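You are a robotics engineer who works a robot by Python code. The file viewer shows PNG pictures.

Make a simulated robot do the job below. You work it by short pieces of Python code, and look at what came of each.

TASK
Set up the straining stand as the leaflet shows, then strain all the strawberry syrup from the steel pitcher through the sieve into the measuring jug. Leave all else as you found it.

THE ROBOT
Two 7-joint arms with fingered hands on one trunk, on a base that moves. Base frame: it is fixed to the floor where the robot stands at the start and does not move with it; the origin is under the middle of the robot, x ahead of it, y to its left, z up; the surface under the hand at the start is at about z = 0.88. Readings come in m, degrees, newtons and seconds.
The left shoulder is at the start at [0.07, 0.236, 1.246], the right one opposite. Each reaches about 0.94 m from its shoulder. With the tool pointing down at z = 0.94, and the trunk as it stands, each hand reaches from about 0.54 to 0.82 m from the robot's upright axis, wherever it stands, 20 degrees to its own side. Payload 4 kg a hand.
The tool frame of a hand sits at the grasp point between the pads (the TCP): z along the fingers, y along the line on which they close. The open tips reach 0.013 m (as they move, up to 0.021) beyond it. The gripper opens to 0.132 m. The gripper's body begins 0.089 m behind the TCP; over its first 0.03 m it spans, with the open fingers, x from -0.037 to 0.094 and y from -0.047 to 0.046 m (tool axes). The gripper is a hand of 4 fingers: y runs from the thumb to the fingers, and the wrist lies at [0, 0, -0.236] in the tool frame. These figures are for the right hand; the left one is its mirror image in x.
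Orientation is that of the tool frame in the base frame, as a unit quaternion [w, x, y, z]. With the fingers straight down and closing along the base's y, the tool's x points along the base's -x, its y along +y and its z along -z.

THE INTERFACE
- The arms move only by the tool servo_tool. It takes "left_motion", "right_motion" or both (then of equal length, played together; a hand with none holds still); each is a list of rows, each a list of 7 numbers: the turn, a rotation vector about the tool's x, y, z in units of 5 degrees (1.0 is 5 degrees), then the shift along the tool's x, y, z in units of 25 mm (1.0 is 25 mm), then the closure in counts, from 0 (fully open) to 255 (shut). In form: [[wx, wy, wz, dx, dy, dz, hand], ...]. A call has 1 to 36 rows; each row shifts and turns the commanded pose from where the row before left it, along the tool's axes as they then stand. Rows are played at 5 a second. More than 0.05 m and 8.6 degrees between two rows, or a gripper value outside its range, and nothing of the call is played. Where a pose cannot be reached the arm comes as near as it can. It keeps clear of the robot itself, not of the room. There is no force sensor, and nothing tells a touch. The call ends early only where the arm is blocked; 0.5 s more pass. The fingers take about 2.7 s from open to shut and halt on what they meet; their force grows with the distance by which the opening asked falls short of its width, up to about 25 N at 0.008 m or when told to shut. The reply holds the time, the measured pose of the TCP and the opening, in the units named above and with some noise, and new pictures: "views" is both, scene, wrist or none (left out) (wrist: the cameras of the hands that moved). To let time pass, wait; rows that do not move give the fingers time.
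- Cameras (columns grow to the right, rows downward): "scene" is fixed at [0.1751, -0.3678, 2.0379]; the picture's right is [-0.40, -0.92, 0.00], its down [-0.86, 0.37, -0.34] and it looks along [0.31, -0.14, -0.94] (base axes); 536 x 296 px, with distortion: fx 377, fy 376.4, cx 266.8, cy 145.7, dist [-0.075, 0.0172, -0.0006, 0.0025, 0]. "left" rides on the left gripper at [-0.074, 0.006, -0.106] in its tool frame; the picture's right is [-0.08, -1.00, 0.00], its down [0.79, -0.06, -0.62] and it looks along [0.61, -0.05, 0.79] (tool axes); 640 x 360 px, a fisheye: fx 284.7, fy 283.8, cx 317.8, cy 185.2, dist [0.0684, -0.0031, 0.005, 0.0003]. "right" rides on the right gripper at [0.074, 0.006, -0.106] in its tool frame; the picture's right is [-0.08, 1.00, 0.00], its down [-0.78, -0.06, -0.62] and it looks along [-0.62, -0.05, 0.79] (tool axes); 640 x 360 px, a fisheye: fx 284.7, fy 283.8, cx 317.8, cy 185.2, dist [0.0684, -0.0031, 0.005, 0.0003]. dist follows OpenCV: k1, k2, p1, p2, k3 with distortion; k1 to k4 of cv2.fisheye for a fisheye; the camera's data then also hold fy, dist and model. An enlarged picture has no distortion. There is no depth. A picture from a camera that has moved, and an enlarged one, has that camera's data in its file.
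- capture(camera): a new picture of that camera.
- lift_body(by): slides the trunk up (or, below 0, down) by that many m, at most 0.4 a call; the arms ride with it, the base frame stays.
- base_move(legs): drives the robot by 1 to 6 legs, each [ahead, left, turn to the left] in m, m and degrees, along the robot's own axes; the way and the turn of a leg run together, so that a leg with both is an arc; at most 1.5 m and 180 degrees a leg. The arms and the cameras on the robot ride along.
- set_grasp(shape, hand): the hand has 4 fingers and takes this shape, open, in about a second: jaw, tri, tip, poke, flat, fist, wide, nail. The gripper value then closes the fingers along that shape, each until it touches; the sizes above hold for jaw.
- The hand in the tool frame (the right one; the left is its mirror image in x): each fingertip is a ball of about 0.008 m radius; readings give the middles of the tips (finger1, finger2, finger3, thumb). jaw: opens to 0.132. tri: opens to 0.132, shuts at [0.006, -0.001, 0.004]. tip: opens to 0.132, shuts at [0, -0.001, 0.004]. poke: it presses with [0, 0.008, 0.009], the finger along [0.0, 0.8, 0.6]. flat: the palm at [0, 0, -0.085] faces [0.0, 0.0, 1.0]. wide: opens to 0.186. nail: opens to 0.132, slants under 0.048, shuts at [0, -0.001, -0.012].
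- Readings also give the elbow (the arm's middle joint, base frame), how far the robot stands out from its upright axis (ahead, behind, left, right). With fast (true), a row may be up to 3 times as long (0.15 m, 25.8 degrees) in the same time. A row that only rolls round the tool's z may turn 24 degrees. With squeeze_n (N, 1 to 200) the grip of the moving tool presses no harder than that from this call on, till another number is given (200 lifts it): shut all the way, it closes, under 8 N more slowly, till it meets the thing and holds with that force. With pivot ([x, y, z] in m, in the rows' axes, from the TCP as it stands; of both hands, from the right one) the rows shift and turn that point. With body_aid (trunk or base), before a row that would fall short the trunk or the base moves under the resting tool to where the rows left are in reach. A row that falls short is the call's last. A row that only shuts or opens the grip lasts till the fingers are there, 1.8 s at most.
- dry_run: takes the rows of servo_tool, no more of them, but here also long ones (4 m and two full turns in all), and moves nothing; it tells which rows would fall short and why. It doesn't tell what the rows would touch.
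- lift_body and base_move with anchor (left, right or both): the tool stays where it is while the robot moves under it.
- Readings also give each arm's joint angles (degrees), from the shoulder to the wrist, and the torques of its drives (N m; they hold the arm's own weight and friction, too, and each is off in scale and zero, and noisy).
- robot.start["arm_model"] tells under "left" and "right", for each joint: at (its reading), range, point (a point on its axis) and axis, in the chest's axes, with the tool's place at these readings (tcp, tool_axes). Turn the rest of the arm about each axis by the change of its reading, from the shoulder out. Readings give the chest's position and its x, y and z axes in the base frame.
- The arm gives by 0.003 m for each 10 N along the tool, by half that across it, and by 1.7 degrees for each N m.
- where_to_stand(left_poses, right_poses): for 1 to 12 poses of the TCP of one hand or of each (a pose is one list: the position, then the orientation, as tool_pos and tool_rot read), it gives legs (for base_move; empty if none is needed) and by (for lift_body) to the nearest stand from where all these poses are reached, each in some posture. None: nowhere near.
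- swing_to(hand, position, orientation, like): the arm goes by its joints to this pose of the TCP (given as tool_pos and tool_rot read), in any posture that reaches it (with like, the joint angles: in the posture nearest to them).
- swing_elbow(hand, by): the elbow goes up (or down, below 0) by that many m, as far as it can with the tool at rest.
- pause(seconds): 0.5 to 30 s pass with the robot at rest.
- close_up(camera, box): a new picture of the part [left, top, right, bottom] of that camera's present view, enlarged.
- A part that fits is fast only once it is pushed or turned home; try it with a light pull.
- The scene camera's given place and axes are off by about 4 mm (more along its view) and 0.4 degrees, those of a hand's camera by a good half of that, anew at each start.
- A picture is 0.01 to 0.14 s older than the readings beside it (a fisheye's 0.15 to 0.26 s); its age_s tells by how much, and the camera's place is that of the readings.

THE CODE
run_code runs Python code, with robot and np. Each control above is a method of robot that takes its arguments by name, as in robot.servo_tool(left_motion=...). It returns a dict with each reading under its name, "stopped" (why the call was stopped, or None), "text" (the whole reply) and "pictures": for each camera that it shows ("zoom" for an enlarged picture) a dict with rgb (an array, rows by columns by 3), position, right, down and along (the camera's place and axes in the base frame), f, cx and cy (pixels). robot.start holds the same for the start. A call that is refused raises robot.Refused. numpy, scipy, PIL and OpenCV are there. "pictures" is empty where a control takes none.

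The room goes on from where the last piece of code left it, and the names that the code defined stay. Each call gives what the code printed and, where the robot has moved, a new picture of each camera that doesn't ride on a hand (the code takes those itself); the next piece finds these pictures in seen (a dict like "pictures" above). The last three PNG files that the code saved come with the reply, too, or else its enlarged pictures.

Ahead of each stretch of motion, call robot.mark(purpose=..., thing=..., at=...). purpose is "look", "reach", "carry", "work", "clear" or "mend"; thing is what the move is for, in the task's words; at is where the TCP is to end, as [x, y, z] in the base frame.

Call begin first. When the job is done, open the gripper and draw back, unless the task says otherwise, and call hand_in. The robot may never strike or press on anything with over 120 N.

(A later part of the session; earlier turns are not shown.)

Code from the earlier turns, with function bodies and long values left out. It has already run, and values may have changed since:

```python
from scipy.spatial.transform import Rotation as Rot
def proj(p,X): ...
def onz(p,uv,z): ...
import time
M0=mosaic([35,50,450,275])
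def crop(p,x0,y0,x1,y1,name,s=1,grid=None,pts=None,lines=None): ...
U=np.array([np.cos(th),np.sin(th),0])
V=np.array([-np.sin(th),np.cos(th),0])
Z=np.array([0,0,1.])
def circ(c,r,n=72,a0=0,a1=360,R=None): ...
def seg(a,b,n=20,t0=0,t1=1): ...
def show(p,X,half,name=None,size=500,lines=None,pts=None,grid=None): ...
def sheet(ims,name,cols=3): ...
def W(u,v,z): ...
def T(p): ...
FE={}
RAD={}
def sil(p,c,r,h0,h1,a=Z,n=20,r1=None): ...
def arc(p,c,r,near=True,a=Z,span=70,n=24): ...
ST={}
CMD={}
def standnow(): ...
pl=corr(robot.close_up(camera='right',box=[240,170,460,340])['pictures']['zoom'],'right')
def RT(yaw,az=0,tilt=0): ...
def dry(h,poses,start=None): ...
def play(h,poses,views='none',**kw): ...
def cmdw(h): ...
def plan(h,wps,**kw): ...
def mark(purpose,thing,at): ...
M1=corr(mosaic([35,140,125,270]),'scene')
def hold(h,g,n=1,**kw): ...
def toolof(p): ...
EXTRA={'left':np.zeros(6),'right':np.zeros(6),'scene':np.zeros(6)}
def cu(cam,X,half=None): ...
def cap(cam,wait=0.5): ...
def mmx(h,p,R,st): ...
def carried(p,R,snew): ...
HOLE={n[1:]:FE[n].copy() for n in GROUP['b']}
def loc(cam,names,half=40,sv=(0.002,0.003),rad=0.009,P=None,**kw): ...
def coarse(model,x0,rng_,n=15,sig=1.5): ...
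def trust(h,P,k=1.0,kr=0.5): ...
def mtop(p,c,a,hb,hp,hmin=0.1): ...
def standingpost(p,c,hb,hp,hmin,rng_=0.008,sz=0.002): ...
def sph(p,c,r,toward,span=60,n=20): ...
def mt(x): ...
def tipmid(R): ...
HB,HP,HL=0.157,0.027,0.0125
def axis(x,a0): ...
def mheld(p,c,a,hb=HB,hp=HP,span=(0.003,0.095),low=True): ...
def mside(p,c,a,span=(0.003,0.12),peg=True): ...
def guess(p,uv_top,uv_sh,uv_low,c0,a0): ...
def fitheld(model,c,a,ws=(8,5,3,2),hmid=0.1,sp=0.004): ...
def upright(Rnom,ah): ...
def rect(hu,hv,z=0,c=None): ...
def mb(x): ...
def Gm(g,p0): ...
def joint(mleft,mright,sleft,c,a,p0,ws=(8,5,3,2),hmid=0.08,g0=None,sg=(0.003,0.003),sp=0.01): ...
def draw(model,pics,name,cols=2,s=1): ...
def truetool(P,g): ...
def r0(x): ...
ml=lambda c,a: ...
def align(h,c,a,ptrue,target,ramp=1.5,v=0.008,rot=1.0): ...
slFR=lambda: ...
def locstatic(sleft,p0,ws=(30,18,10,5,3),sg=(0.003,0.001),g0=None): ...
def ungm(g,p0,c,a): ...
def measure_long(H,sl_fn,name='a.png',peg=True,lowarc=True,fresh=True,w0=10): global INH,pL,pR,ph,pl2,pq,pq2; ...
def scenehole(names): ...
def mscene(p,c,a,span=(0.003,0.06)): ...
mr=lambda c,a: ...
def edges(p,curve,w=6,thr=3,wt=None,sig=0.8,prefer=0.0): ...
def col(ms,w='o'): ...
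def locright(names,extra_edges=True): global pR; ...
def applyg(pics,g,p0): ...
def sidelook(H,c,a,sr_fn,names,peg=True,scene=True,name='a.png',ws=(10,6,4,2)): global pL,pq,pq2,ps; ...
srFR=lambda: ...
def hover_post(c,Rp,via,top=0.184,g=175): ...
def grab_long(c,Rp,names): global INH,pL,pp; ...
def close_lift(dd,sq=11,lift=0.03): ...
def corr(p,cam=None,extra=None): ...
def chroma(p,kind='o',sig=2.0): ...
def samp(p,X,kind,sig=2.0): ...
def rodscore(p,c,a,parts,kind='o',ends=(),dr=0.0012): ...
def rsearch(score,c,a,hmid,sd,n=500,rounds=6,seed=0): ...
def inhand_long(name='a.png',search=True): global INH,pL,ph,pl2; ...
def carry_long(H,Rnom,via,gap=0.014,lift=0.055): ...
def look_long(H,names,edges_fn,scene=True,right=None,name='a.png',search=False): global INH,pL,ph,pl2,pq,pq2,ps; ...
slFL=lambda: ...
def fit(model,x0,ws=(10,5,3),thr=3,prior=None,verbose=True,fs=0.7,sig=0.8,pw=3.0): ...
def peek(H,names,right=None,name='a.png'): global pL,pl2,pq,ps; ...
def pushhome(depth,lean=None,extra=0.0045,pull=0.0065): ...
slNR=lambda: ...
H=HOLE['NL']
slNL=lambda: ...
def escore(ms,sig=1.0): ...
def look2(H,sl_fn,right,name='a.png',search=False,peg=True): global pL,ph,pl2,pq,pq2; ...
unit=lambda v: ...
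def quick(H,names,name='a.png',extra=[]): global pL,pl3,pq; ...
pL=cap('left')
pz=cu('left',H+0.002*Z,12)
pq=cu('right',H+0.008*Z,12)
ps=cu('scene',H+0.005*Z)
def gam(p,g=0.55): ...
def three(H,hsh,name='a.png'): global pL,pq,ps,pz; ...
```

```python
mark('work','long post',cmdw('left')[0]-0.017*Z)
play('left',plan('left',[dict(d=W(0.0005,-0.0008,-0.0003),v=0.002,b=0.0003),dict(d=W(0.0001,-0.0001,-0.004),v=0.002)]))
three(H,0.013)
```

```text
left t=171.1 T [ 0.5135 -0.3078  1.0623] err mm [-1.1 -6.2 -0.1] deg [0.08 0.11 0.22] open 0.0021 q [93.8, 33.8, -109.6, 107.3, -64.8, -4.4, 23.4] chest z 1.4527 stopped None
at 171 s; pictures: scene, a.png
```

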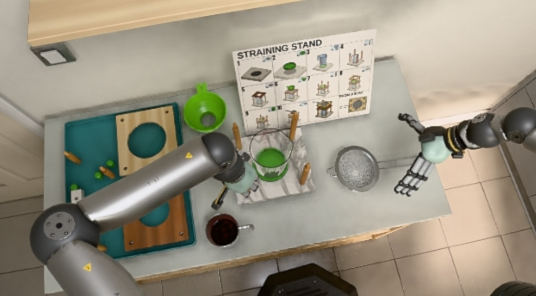

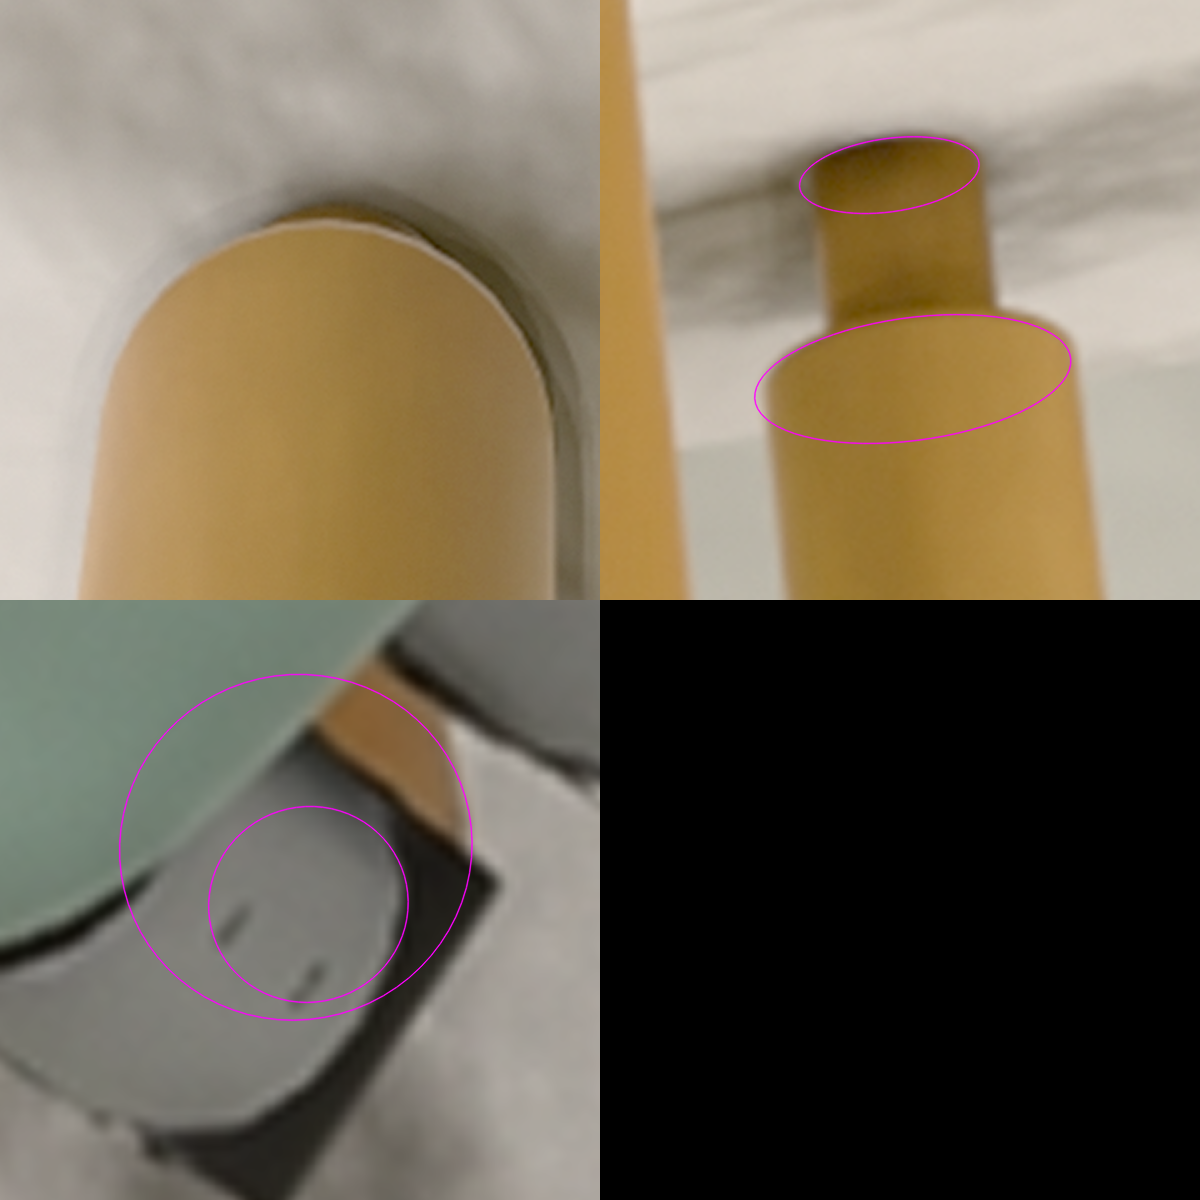

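```python
c,a=inhand_long(name=None,search=True); print('left lean',np.degrees(T(a)[:2]).round(2))
pq=cu('right',H+0.018*Z,28); pq2=cu('right',H+0.09*Z,70)
mrr=lambda c,a:col(mside(pq,c,a,(0.003,0.055),False)+[(pq2,s) for s in sil(pq2,c,0.009,0.04,0.115,a,n=30)])
x=fit(lambda x:mrr(H+W(x[0],0,x[2]),unit(Z+x[1]*U+T(a)[1]*V)),[0,T(a)[0],0.0125],(10,6,3),thr=1.2); print('right lean u',np.degrees(x[1]))
aa=unit(Z+x[1]*U+T(a)[1]*V)
draw(mrr(H+W(x[0],0,x[2]),aa),(pq,pq2),'a.png')
```

```text
fit n=170/202 med=0.24 in=0.91 [ 0.4407 -0.4113  1.0609  0.002  -0.0033]
moved in hand mm [ 1.8 -0.7 -1.6] deg [-0.9  0.7 -0.1]
left lean [-0.7   0.82]
  fit n=164/164 med=0.40 in=0.93 [-0.0004  0.0022  0.0125]
right lean u 0.12399028646098888
at 171 s; pictures: a.png
```

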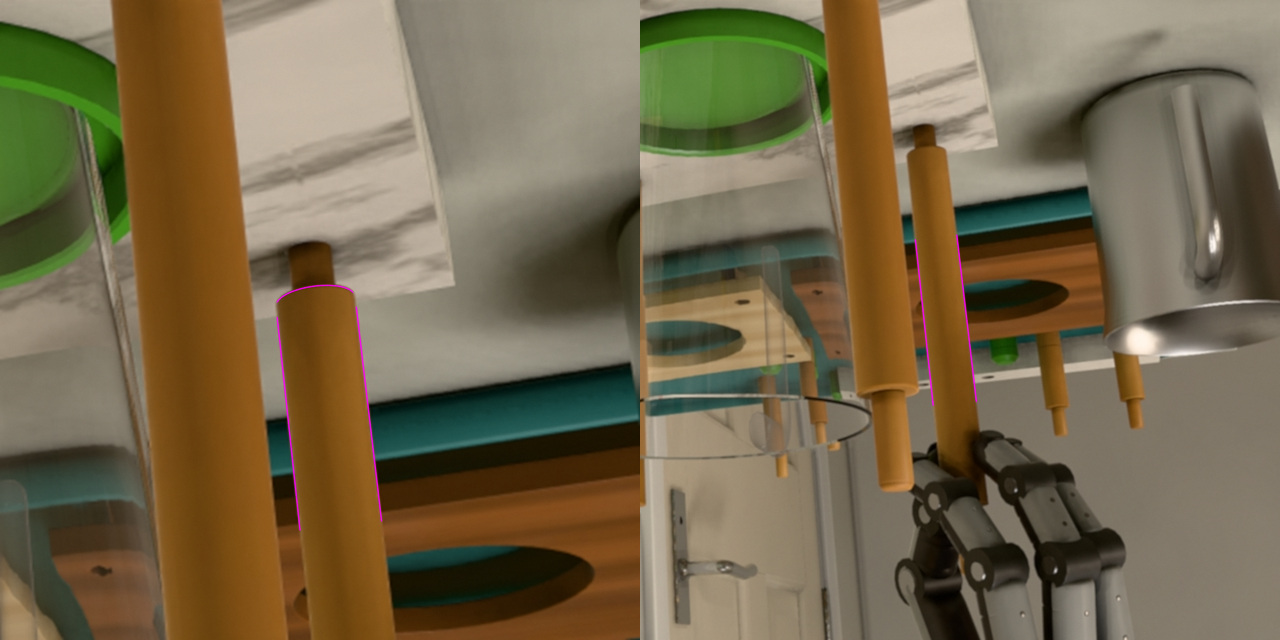

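```python
pushhome(0.0125,Z+np.radians(-0.3)*U+np.radians(0.8)*V)
time.sleep(0.4); pq=cu('right',H+0.018*Z,28); pL=cap('left',0)
sheet([show(gam(pq),H+0.008*Z,110,size=640,lines=[circ(H,0.009)]),crop(pL,160,0,480,320,None,2)],'a.png',2)
```

```text
left t=172.7 T [ 0.5138 -0.3085  1.0485] err mm [-1.4 -5.4  3.1] deg [ 0.16 -0.04  0.23] open 0.0021 q [92.7, 33.0, -111.3, 106.1, -62.7, -5.4, 22.7] chest z 1.4553 stopped None
 push torque [-2.  -0.1 -0.5  0.4  0.3 -0.2  0. ] [[-0.0224, -0.0022, 0.0016], [0.0005, 0.0138, 0.0049], [0.0229, -0.0063, 0.0024], [0.0004, -0.013, 0.0044]]
left t=174.0 T [ 0.5143 -0.3066  1.0516] err mm [-0.9 -3.6 -0.3] deg [0.19 0.07 0.22] open 0.0 q [93.0, 33.1, -111.1, 106.5, -63.1, -5.1, 23.0] chest z 1.4552 stopped None
 pull torque [ 4.4 -0.2  2.6  0.2  0.7 -0.4  0. ]
at 174 s; pictures: scene, a.png
```

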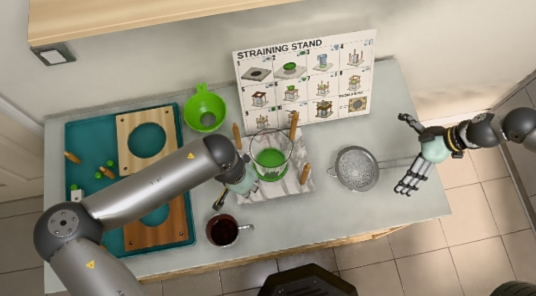

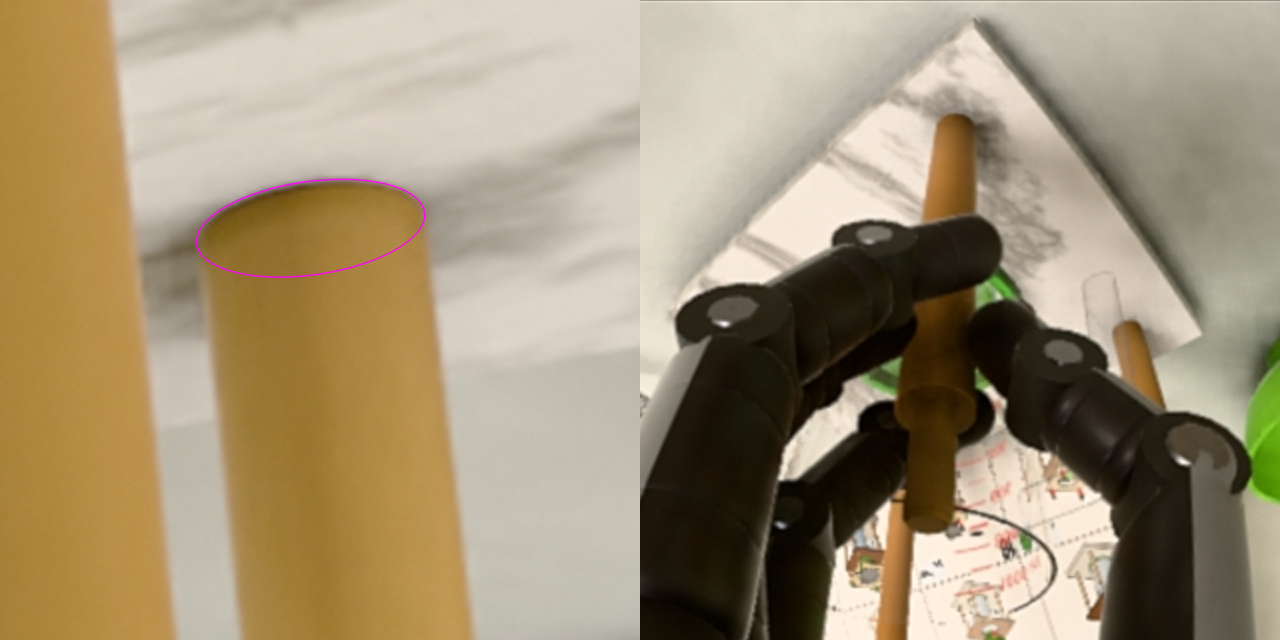

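```python
for n in ['dFL','dFR','dNR','dNL','dC','lFL','lFR','lNR','lNL','lC']: print(n,T(FE[n]),RAD[n])
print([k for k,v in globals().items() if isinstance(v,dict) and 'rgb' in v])
print({k:(v['at'],v['range']) for k,v in enumerate(robot.start['arm_model']['left']['joints'])} if 'joints' in robot.start['arm_model']['left'] else robot.start['arm_model']['left'])
pq=cu('right',W(0.5,-0.12,0.90),40)
a1=crop(gam(pq),0,0,640,640,None,1.25,grid=40)
a2=show(M1,W(0.52,-0.02,0.9095),330,size=800,grid=50)
sheet([a1,a2],'a.png',2)
```

```text
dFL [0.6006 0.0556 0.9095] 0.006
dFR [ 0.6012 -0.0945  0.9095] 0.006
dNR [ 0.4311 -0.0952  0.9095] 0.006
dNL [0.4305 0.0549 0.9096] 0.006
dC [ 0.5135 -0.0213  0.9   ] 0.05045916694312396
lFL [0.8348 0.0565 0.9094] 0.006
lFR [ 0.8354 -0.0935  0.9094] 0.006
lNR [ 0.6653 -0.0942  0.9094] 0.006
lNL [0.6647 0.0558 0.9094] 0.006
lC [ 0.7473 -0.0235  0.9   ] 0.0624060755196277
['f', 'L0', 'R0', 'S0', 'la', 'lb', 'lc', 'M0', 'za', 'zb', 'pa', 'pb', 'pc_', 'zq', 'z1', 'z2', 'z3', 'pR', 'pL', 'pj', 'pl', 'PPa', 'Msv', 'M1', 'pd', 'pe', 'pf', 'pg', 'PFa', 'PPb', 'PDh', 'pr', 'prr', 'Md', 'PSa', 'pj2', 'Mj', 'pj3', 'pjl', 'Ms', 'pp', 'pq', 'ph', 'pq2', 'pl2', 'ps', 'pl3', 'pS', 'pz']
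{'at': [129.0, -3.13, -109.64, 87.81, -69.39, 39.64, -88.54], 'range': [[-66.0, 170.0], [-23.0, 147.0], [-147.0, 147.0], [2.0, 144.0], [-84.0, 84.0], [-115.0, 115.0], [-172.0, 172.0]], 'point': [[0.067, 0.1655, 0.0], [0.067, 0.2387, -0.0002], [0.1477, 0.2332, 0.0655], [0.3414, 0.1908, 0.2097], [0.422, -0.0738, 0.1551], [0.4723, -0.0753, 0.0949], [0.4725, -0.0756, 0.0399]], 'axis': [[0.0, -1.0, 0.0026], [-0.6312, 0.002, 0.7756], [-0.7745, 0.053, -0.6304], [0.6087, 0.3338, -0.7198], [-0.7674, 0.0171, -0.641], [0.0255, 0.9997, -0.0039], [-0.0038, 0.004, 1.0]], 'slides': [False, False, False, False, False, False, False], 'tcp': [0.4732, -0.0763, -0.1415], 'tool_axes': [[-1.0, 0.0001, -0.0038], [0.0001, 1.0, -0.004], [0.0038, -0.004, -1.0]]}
at 174 s; pictures: a.png
```

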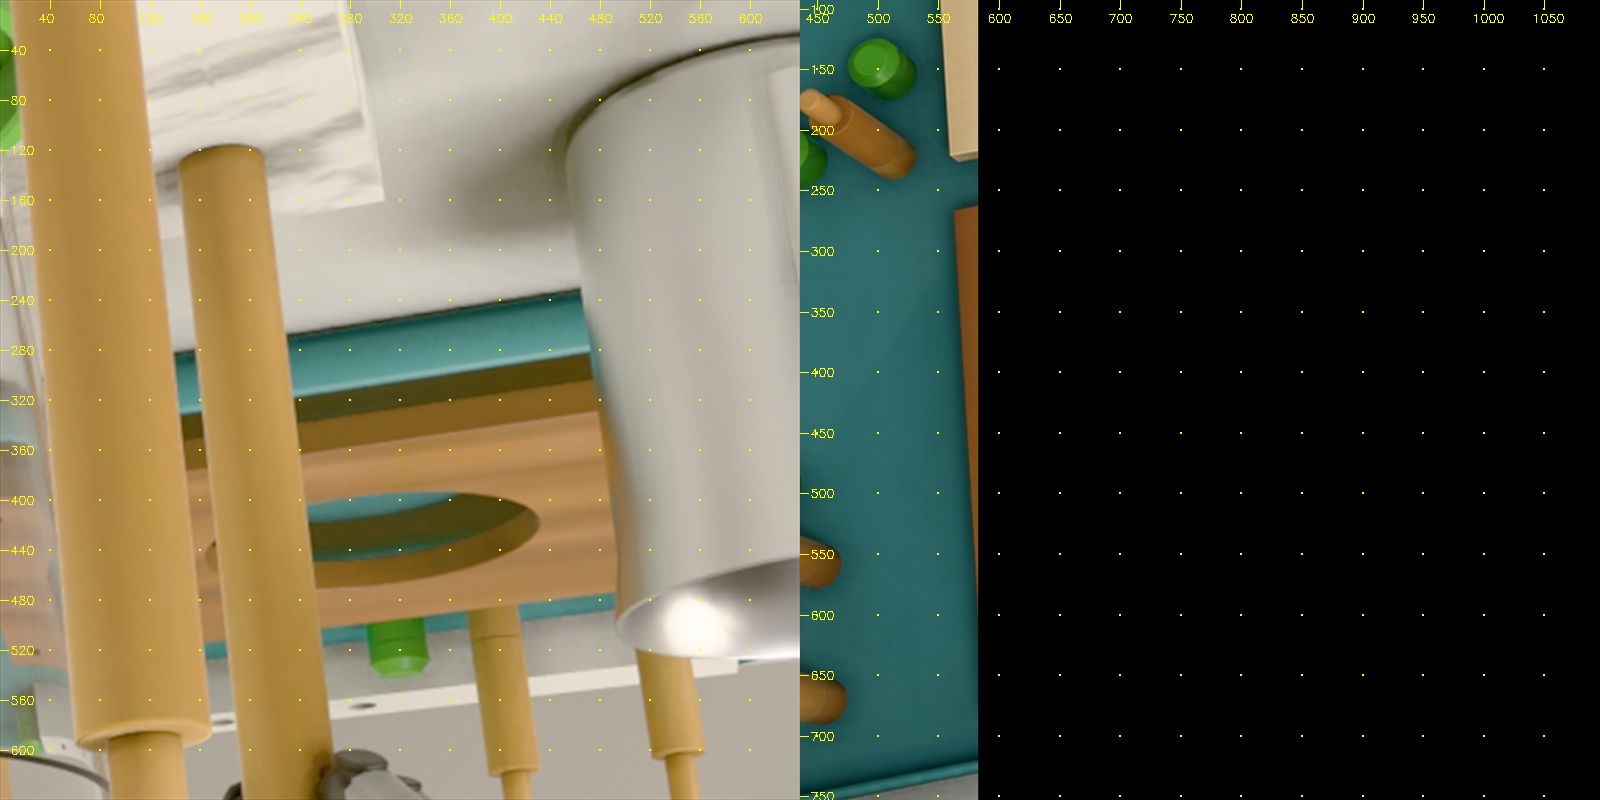

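```python
cD=np.mean([FE[n] for n in ['dFL','dFR','dNR','dNL']],0); eU=unit(FE['dFL']+FE['dFR']-FE['dNL']-FE['dNR']); eU[2]=0; eV=np.cross(Z,eU); print(T(cD),T(eU))
def prect(c,e1,e2,a=0.105,b=0.095,n=20): 
    K=[c+a*e1+b*e2,c+a*e1-b*e2,c-a*e1-b*e2,c-a*e1+b*e2]; return [seg(K[i],K[(i+1)%4],n) for i in range(4)]
L=prect(cD,eU,eV)+prect(cD-0.01*Z,eU,eV)+[circ(cD,0.0505)]
a1=show(gam(pq),W(0.52,-0.11,0.90),220,size=800,lines=L)
a2=show(gam(M0,0.7),W(0.52,-0.02,0.9095),330,size=800,grid=50,lines=L[:4]+L[8:])
pz=cu('right',W(0.70,-0.12,0.90),40)
a3=crop(gam(pz),0,0,640,640,None,1.25)
a4=crop(gam(pl),0,0,640,640,None,1.25) if pl['rgb'].shape[0]==640 else a3*0
sheet([a1,a2,a3,a4],'a.png',2)
```

```text
[ 0.5158 -0.0198  0.9095] [1.     0.0043 0.    ]
at 174 s; pictures: a.png
```

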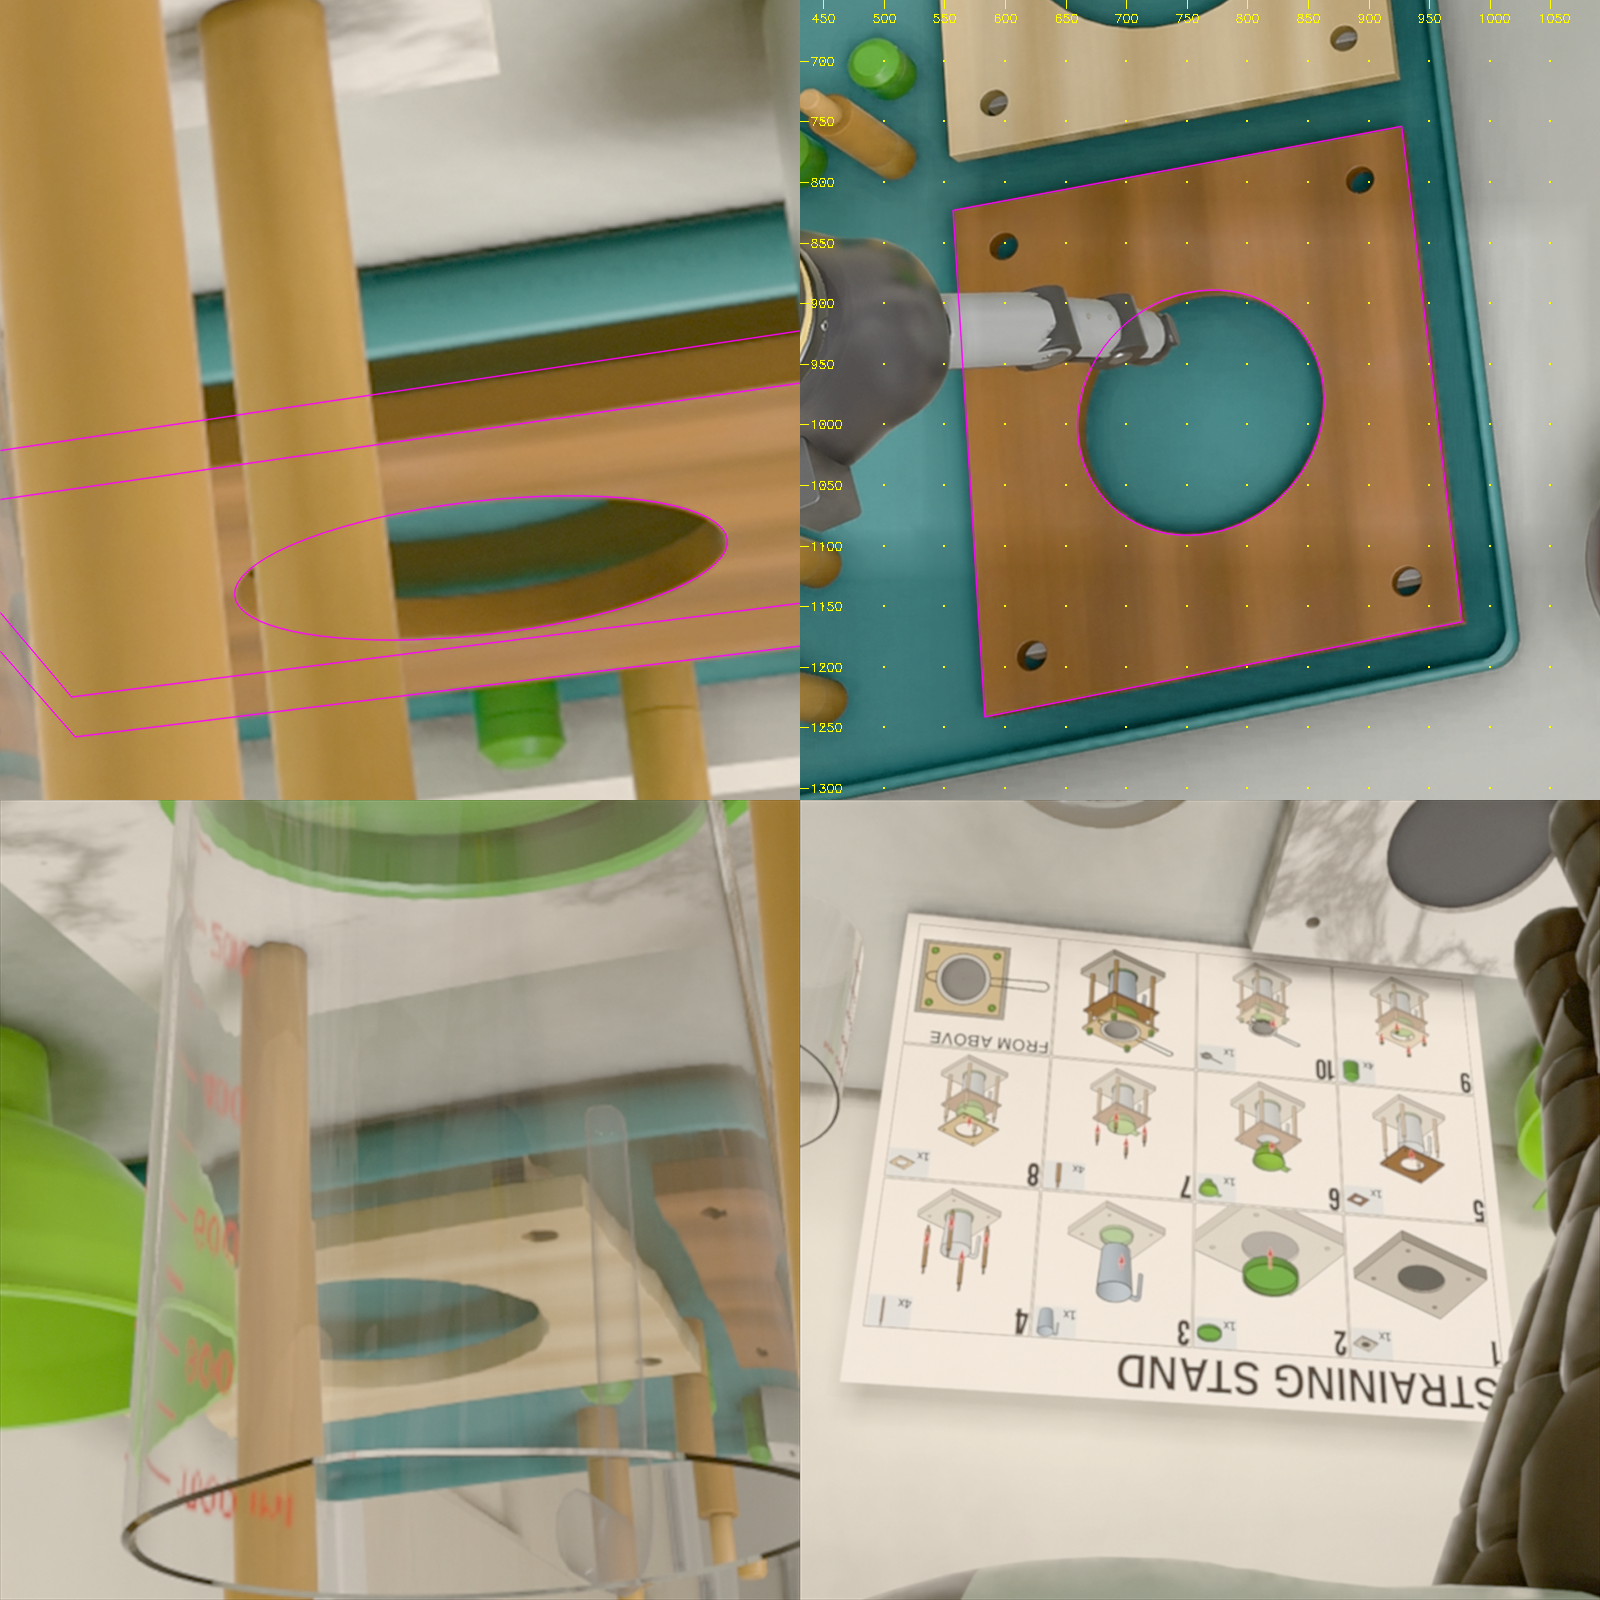

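```python
def unshow(p,X,half,size,xy):
    uv=proj(p,X)[0]; return np.round(uv-half)+(np.asarray(xy,float)+0.5)*(2*half/size)-0.5
u1=unshow(pq,W(0.52,-0.11,0.90),220,800,[600,322]); u1b=unshow(pq,W(0.52,-0.11,0.90),220,800,[600,237])
for z in (0.88,0.89,0.895,0.90,0.905):
    print(z,T(onz(pq,u1,z)),T(onz(pq,u1b,z)),T(onz(M0,[1000,1050],z)),T(onz(M0,[993,1050],z)),T(onz(M0,[1005,1050],z)),T(onz(M0,[800,1232],z)))
st=standnow()
for nm,p,ys in (('pick right web',W(0.516,-0.093,0.909),(160,180,200)),('lifted',W(0.516,-0.093,1.10),(160,180)),('place near',W(0.519,-0.395,1.075),(90,)),('above',W(0.519,-0.395,1.12),(90,)),('pick left web',W(0.516,0.053,0.909),(0,180)),('pick near web',W(0.438,-0.02,0.909),(90,270)),('place left',W(0.592,-0.317,1.075),(0,180)),('place far',W(0.665,-0.395,1.075),(90,270))):
    print(nm,[(y,tl,round(mmx('left',p,RT(y,y+180,tl),st))) for y in ys for tl in (-10,0,10,20)])
```

```text
0.88 [ 0.4827 -0.0809  0.88  ] [ 0.4793 -0.1276  0.88  ] [ 0.4686 -0.1281  0.88  ] [ 0.4692 -0.1246  0.88  ] [ 0.4681 -0.1306  0.88  ] [ 0.3986 -0.0203  0.88  ]
0.89 [ 0.4819 -0.1092  0.89  ] [ 0.4787 -0.1542  0.89  ] [ 0.4667 -0.1297  0.89  ] [ 0.4674 -0.1263  0.89  ] [ 0.4662 -0.1322  0.89  ] [ 0.3974 -0.0229  0.89  ]
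0.895 [ 0.4815 -0.1234  0.895 ] [ 0.4784 -0.1675  0.895 ] [ 0.4657 -0.1306  0.895 ] [ 0.4664 -0.1271  0.895 ] [ 0.4653 -0.133   0.895 ] [ 0.3967 -0.0242  0.895 ]
0.9 [ 0.4811 -0.1376  0.9   ] [ 0.4781 -0.1808  0.9   ] [ 0.4648 -0.1314  0.9   ] [ 0.4655 -0.128   0.9   ] [ 0.4643 -0.1339  0.9   ] [ 0.3961 -0.0255  0.9   ]
0.905 [ 0.4808 -0.1517  0.905 ] [ 0.4777 -0.1941  0.905 ] [ 0.4639 -0.1323  0.905 ] [ 0.4645 -0.1288  0.905 ] [ 0.4634 -0.1347  0.905 ] [ 0.3954 -0.0268  0.905 ]
pick right web [(160, -10, 23), (160, 0, 30), (160, 10, 37), (160, 20, 47), (180, -10, 23), (180, 0, 29), (180, 10, 36), (180, 20, 46), (200, -10, 25), (200, 0, 29), (200, 10, 34), (200, 20, 40)]
lifted [(160, -10, 14), (160, 0, 18), (160, 10, 23), (160, 20, 28), (180, -10, 15), (180, 0, 17), (180, 10, 21), (180, 20, 26)]
place near [(90, -10, 20), (90, 0, 25), (90, 10, 28), (90, 20, 33)]
above [(90, -10, 20), (90, 0, 24), (90, 10, 28), (90, 20, 33)]
pick left web [(0, -10, 14), (0, 0, 14), (0, 10, 10), (0, 20, -5), (180, -10, 23), (180, 0, 31), (180, 10, 38), (180, 20, 50)]
pick near web [(90, -10, 27), (90, 0, 31), (90, 10, 34), (90, 20, 36), (270, -10, 34), (270, 0, 31), (270, 10, 27), (270, 20, 21)]
place left [(0, -10, 25), (0, 0, 22), (0, 10, 18), (0, 20, 10), (180, -10, 18), (180, 0, 22), (180, 10, 25), (180, 20, 27)]
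place far [(90, -10, 5), (90, 0, 17), (90, 10, 25), (90, 20, 31), (270, -10, 25), (270, 0, 17), (270, 10, 5), (270, 20, -5)]
at 174 s; pictures: none, as the robot has not moved
```

```python
def Rplate(e1,roll=3.0):
    """tool down, fingers pointing along -e2 (e2 = Z x e1), thumb side a little lower"""
    yaw=np.degrees(np.arctan2(T(e1)[1],T(e1)[0]))+180
    R=RT(yaw,0,0); return R@Rot.from_rotvec([-np.radians(roll),0,0]).as_matrix()
Rg=Rplate(eU); print(T(Rg[:,1]),T(Rg[:,2]))
web=cD-0.07275*eV-0.005*Z
gp=web-Rg@np.array([0,-0.001,0.0045])+0.0005*Z
print(T(gp),T(gp+Rg@[0,0.037,0.005]),T(gp+Rg@[0,-0.039,0.004]))
p,R=CMD['left']
mark('clear','long post',cmdw('left')[0]+0.06*Z)
play('left',[(p-0.002*Z,R,240),(p-0.002*Z,R,178)]+plan('left',[dict(d=0.062*Z,v=0.025)],start=(p-0.002*Z,R),g0=178))
P_=plan('left',[dict(p=W(0.516,-0.17,1.115),R=RT(165,0,0),g=160,b=0.06),dict(p=gp+0.09*Z,R=Rg,g=145,b=0.04),dict(p=gp+0.028*Z,v=0.025)])
r=dry('left',P_)
mark('reach','dark plate',gp)
if 'every row' in r['text']:
    play('left',P_)
    pL=loc('left',['dFL','dFR','dNL','dNR','lNL','lNR','lFL','lFR']); crop(pL,0,0,640,360,'b.png',2,lines=L)
```

```text
[ 0.0043 -0.9986  0.0523] [ 0.0002 -0.0523 -0.9986]
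[ 0.5162 -0.0933  0.9096] [ 0.5163 -0.1305  0.9065] [ 0.516  -0.0546  0.9035]
left t=176.8 T [ 0.5148 -0.3092  1.1126] err mm [-0.4 -6.1  0.7] deg [0.04 0.01 0.38] open 0.0399 q [98.6, 34.7, -106.9, 110.0, -68.8, 0.0, 26.0] chest z 1.4553 stopped None
every row is in reach
left t=180.2 T [ 0.5156 -0.0995  0.9383] err mm [-0.6 -6.2  0.7] deg [0.2  0.29 0.07] open 0.0561 q [84.0, 46.9, -119.6, 86.3, -54.2, 0.4, 35.9] chest z 1.4562 stopped None
  dFL [5.2 6.1] 0.0116 0.11 skip
  dFR [0.7 0.7] 0.0116 0.36 ok
  dNL [ 2.  -0.3] 0.0117 0.36 ok
  lNL [-2.8  5.2] 0.012 0.0 skip
  lNR [0.1 0.7] 0.0116 0.36 ok
 loc left 3 [-0.7 -0.9 -1.9 -0.1  0.2 -0.5] cost 1.4
at 180 s; pictures: scene, b.png
```

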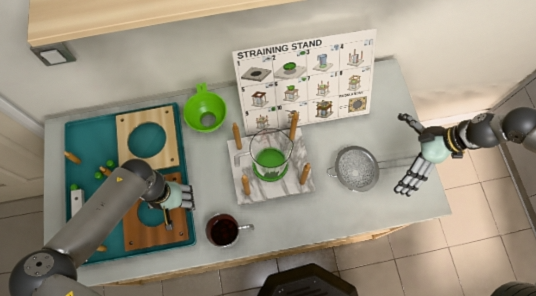

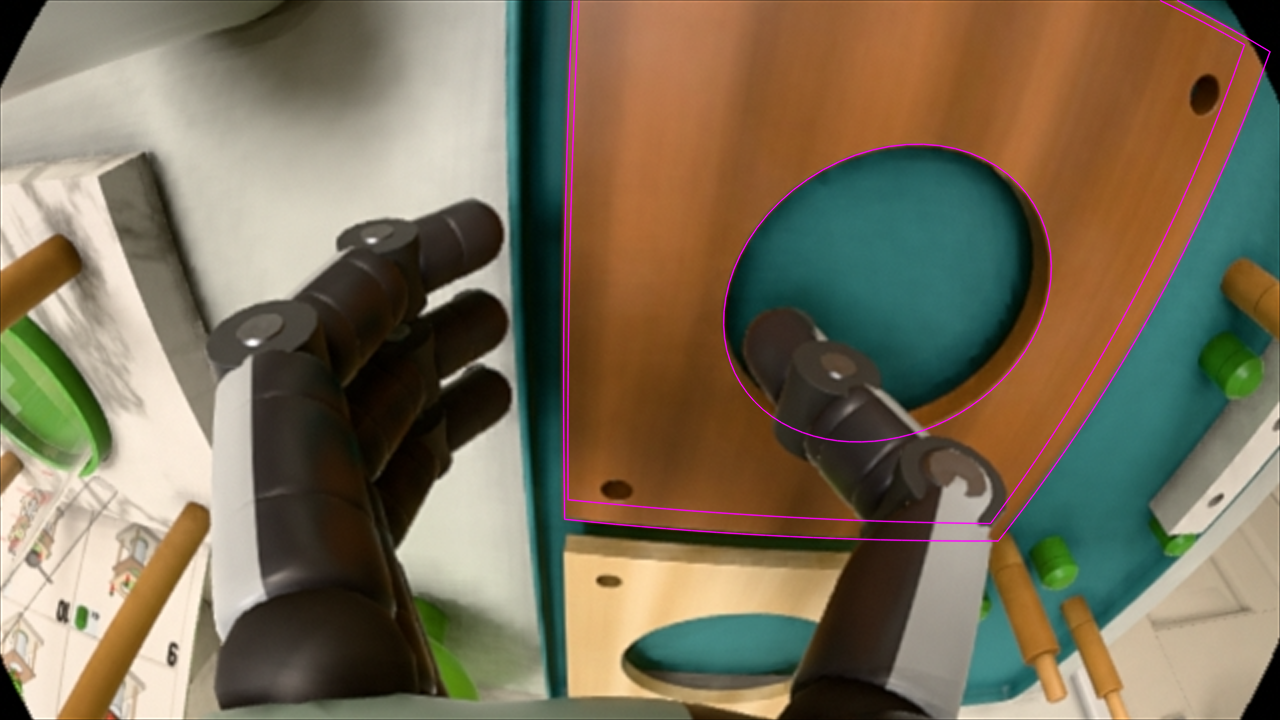

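```python
pt,Rt=toolof(pL); print('true tool - cmd',(T(pt-cmdw('left')[0])*1000).round(1),np.degrees(T(Rot.from_matrix(Rt@cmdw('left')[1].T).as_rotvec())).round(2))
PLh=pL
# right camera on plate holes + posts' feet
pR=cap('right',0); print(EXTRA['right'])
ims=[];PEG={};SP={};RP={}
for n,Hh in HOLE.items():
    top=Hh+HB*Z
    ps=cu('scene',Hh+0.12*Z); pq=cu('right',Hh+0.16*Z,25); SP[n]=ps; RP[n]=pq
    def mS(c): return col([(ps,s) for s in sil(ps,c,0.009,0.1,HB-0.002,Z,n=20)]+[(ps,s) for s in sil(ps,c,0.005,HB+0.014,HB+HP-0.001,Z,n=10)]+[(ps,arc(ps,c+(HB+HP-0.0007)*Z,0.0047,False,Z,80,20))])
    def mR(c): return col([(pq,s) for s in sil(pq,c,0.009,0.13,HB-0.002,Z,n=20)]+[(pq,s) for s in sil(pq,c,0.005,HB+0.005,HB+HP-0.002,Z,n=14)]+[(pq,arc(pq,c+(HB+HP-0.0002)*Z,0.004,False,Z,50,10))])
    x=fit(lambda x:mS(Hh+W(x[0],x[1],0)),[0,0],(8,5,3,2),thr=1.0,verbose=False)
    y=fit(lambda y:mR(Hh+W(y[0],0,y[1])),[0,0],(8,5,3,2),thr=1.0,verbose=False)
    print(n,'scene',(x*1000).round(2),'right u,z',(y*1000).round(2)); PEG[n]=(x,y)
    ims+=[show(ps,Hh+0.155*Z,50,size=400,lines=[m[1] for m in mS(Hh+W(x[0],x[1],0))]),show(pq,Hh+0.16*Z,170,size=400,lines=[m[1] for m in mR(Hh+W(y[0],0,y[1]))])]
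sheet(ims,'a.png',4)
```

```text
true tool - cmd [-1.2 -2.   0.4] [0.04 0.41 0.05]
[0. 0. 0. 0. 0. 0.]
FL scene [0.76 0.09] right u,z [0.76 1.26]
FR scene [ 1.11 -0.21] right u,z [0.32 1.79]
NR scene [ 0.67 -0.32] right u,z [-1.25  1.18]
NL scene [0.72 0.03] right u,z [  31.27 1666.15]
at 180 s; pictures: a.png
```

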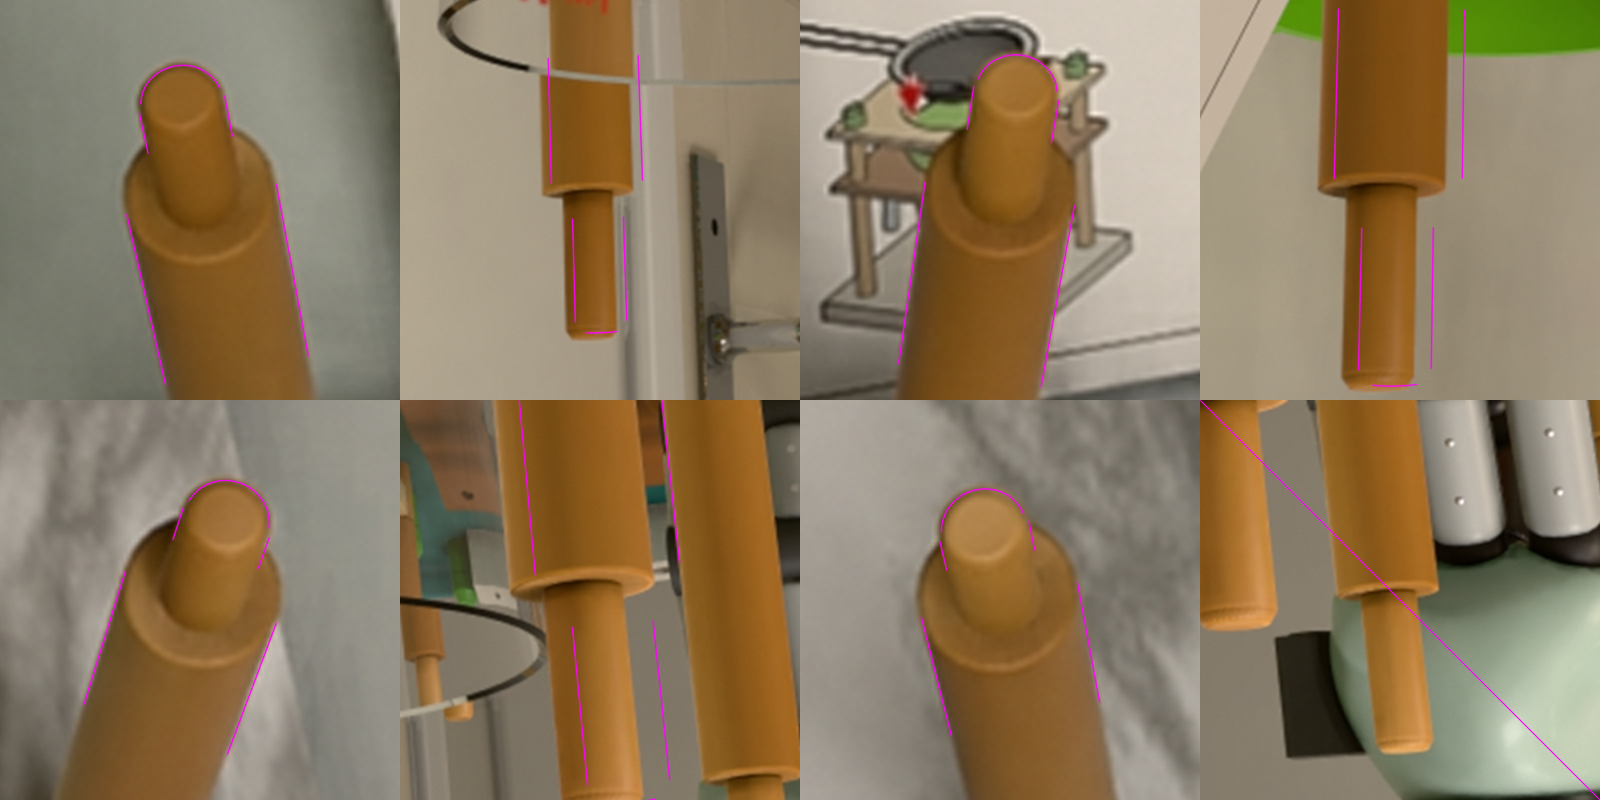

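```python
def rightpics(hs=(0.02,0.16)):
    global pR
    pR=cap('right',0); out={}
    for n,Hh in HOLE.items():
        out[n]=[cu('right',Hh+h*Z,30) for h in hs]
    return out
def mposts(RPs,hp=HP,hb=HB,names=('FR','NR','NL','FL'),top=True):
    m=[]
    for n in names:
        c=HOLE[n]; lo,hi=RPs[n]
        if n!='FL': m+=col([(lo,s) for s in sil(lo,c,0.009,0.003,0.05,Z,n=16)]+[(lo,arc(lo,c+0.0002*Z,0.009,True,Z,70,16))])
        m+=col([(hi,s) for s in sil(hi,c,0.009,0.125,hb-0.004,Z,n=16)])
        if top: m+=col([(hi,s) for s in sil(hi,c,0.005,hb+0.005,hb+hp-0.002,Z,n=12)]+[(hi,arc(hi,c+(hb+hp-0.0001)*Z,0.004,False,Z,50,12)),(hi,seg(*sil(hi,c,0.0085,hb,hb,Z,n=2)[0][:1],*sil(hi,c,0.0055,hb,hb,Z,n=2)[0][:1],6))][:3])
    return m
EXTRA['right']=np.array([-0.1,-0.4,0,0.2,0,-0.1])*1e-3
RPs=rightpics(); p0=pR['position'].copy()
x=coarse(lambda x:[(m[0],m[1]+np.r_[x,0]) for m in mposts(RPs)],[0,0],0.004,17)
f_=lambda g:[(m[0],Gm(g[:6],p0)(m[1]))+tuple(m[2:]) for m in mposts(RPs,HP+g[6])]
g=fit(f_,np.r_[x,0,0,0,0,0],(20,12,6,3),thr=1.2,prior=lambda g:np.r_[g[:3]/0.003,g[3:6]/0.003,g[6]/0.002])
md=f_(g); sheet([crop(p,0,0,640,640,None,0.625,lines=[m[1] for m in md if m[0] is p]) for n in RPs for p in RPs[n]],'a.png',4)
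```

```text
fit n=418/440 med=0.43 in=0.94 [ 0.0013 -0.0021  0.0006  0.0008  0.0011 -0.0008  0.0019]
at 180 s; pictures: a.png
```

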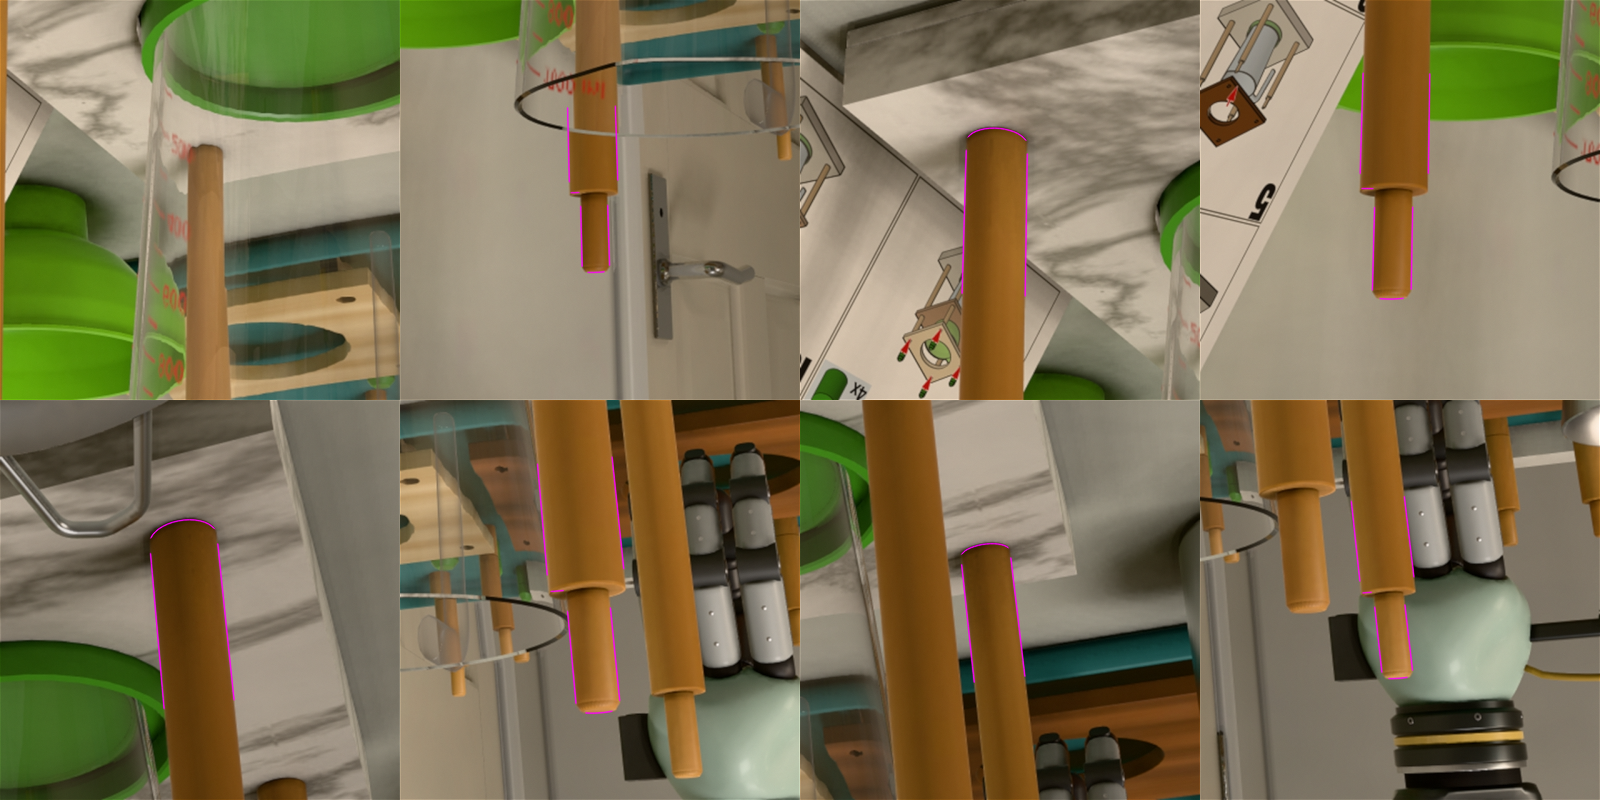

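```python
HTOP=HB+HP+0.0019; gR=g[:6].copy()
trust('left',PLh)
play('left',plan('left',[dict(p=gp+0.012*Z,R=Rg,v=0.012,b=0.004),dict(p=gp+0.001*Z,v=0.008)]))
pL=loc('left',['dFR','dNL','lNR','lFR']); pt,Rt=toolof(pL); print('true tool - goal',(T(pt-gp)*1000).round(1),np.degrees(T(Rot.from_matrix(Rt@Rg.T).as_rotvec())).round(2),ST['left_fingertips'])
pq=cu('right',gp,30)
sheet([crop(pL,100,0,540,360,None,1.8,lines=L),crop(gam(pq),0,0,640,640,None,1)],'a.png',2)
```

```text
trust [-1.2 -2.   0.4] [0.04 0.41 0.05]
left t=181.6 T [ 0.5174 -0.0989  0.9118] err mm [ 1.3 -5.6  1.2] deg [ 0.13 -0.07  0.08] open 0.0567 q [80.5, 45.4, -119.8, 82.6, -51.0, 0.1, 34.3] chest z 1.4562 stopped None
  dFR [-0.2  1.4] 0.0116 0.32 ok
  lNR [-0.1  1.3] 0.0116 0.36 ok
 loc left 2 [-1.4  0.   0.1  0.1 -0.1 -0.4] cost 0.7
true tool - goal [ 1.1 -1.6  1. ] [ 0.01 -0.07 -0.05] [[-0.0229, 0.0356, 0.0055], [-0.0004, 0.036, 0.0067], [0.0232, 0.0363, 0.0053], [0.0, -0.038, 0.0028]]
at 182 s; pictures: scene, a.png
```

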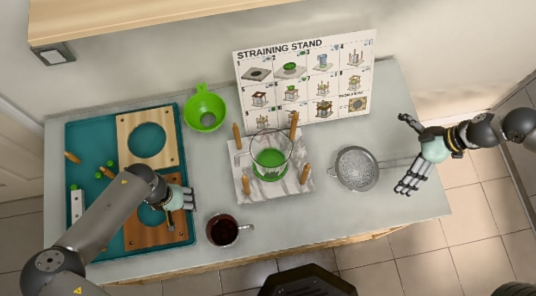

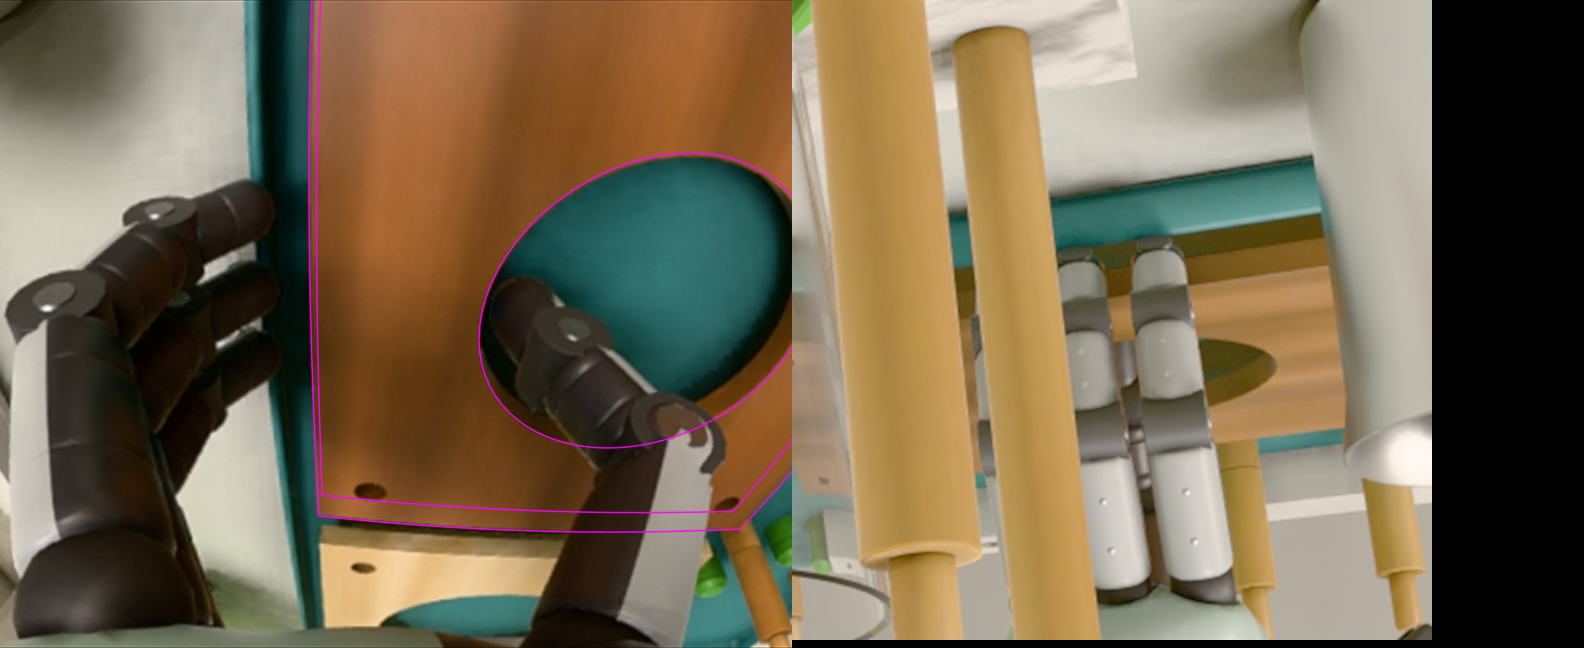

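```python
p,R=cmdw('left'); R2=R@Rot.from_rotvec([-np.radians(2.0),0,0]).as_matrix()
P_=plan('left',[dict(p=p+W(-0.001,0.0018,-0.0014),R=R2,g=160,v=0.002,w=1.2)])
play('left',P_+[(P_[-1][0],P_[-1][1],200),(P_[-1][0],P_[-1][1],255)],squeeze_n=22); hold('left',255,3); print(ST['left_fingertips'])
pL=loc('left',['lNR','lFR','lNL']); pt0,Rt0=toolof(pL); pA=pL
mark('carry','dark plate',W(0.519,-0.395,1.075))
play('left',plan('left',[dict(d=0.015*Z,v=0.006)])); print(ST['left_fingertips'])
pL=cap('left'); pq=cu('right',gp+0.06*V,45)
sheet([crop(pA,0,0,640,360,None,1.25,lines=L),crop(pL,0,0,640,360,None,1.25),crop(gam(pq),0,0,640,640,None,1.0)],'a.png',2)
```

```text
left t=183.6 T [ 0.5155 -0.0967  0.9095] err mm [ 0.3 -5.1  0.3] deg [ 0.04  0.06 -0.03] open 0.0397 q [80.0, 46.5, -119.4, 82.1, -49.9, 2.0, 32.8] chest z 1.4562 stopped None
left t=184.3 T [ 0.5156 -0.0969  0.9095] err mm [ 0.4 -5.3  0.3] deg [ 0.04  0.06 -0.03] open 0.0397 q [80.0, 46.5, -119.5, 82.1, -49.9, 2.0, 32.8] chest z 1.4562 stopped None
[[-0.0231, 0.0278, 0.0048], [-0.0003, 0.0282, 0.0048], [0.0228, 0.0281, 0.005], [0.0003, -0.0291, 0.0035]]
  lNR [1.9 1.9] 0.0117 0.38 ok
  lNL [-5.  -9.3] 0.012 -0.0 skip
 loc left 1 [-1.6 -0.8  0.3  0.5 -0.8  0.4] cost 1.0
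left t=185.8 T [ 0.5151 -0.0962  0.926 ] err mm [-0.1 -4.7  1.8] deg [ 0.05 -0.06 -0.14] open 0.0397 q [81.7, 47.8, -118.8, 84.2, -51.7, 1.8, 33.2] chest z 1.4562 stopped None
[[-0.0231, 0.0278, 0.0048], [0.0002, 0.027, 0.0049], [0.0228, 0.0281, 0.005], [0.0003, -0.0291, 0.0035]]
at 186 s; pictures: scene, a.png
```

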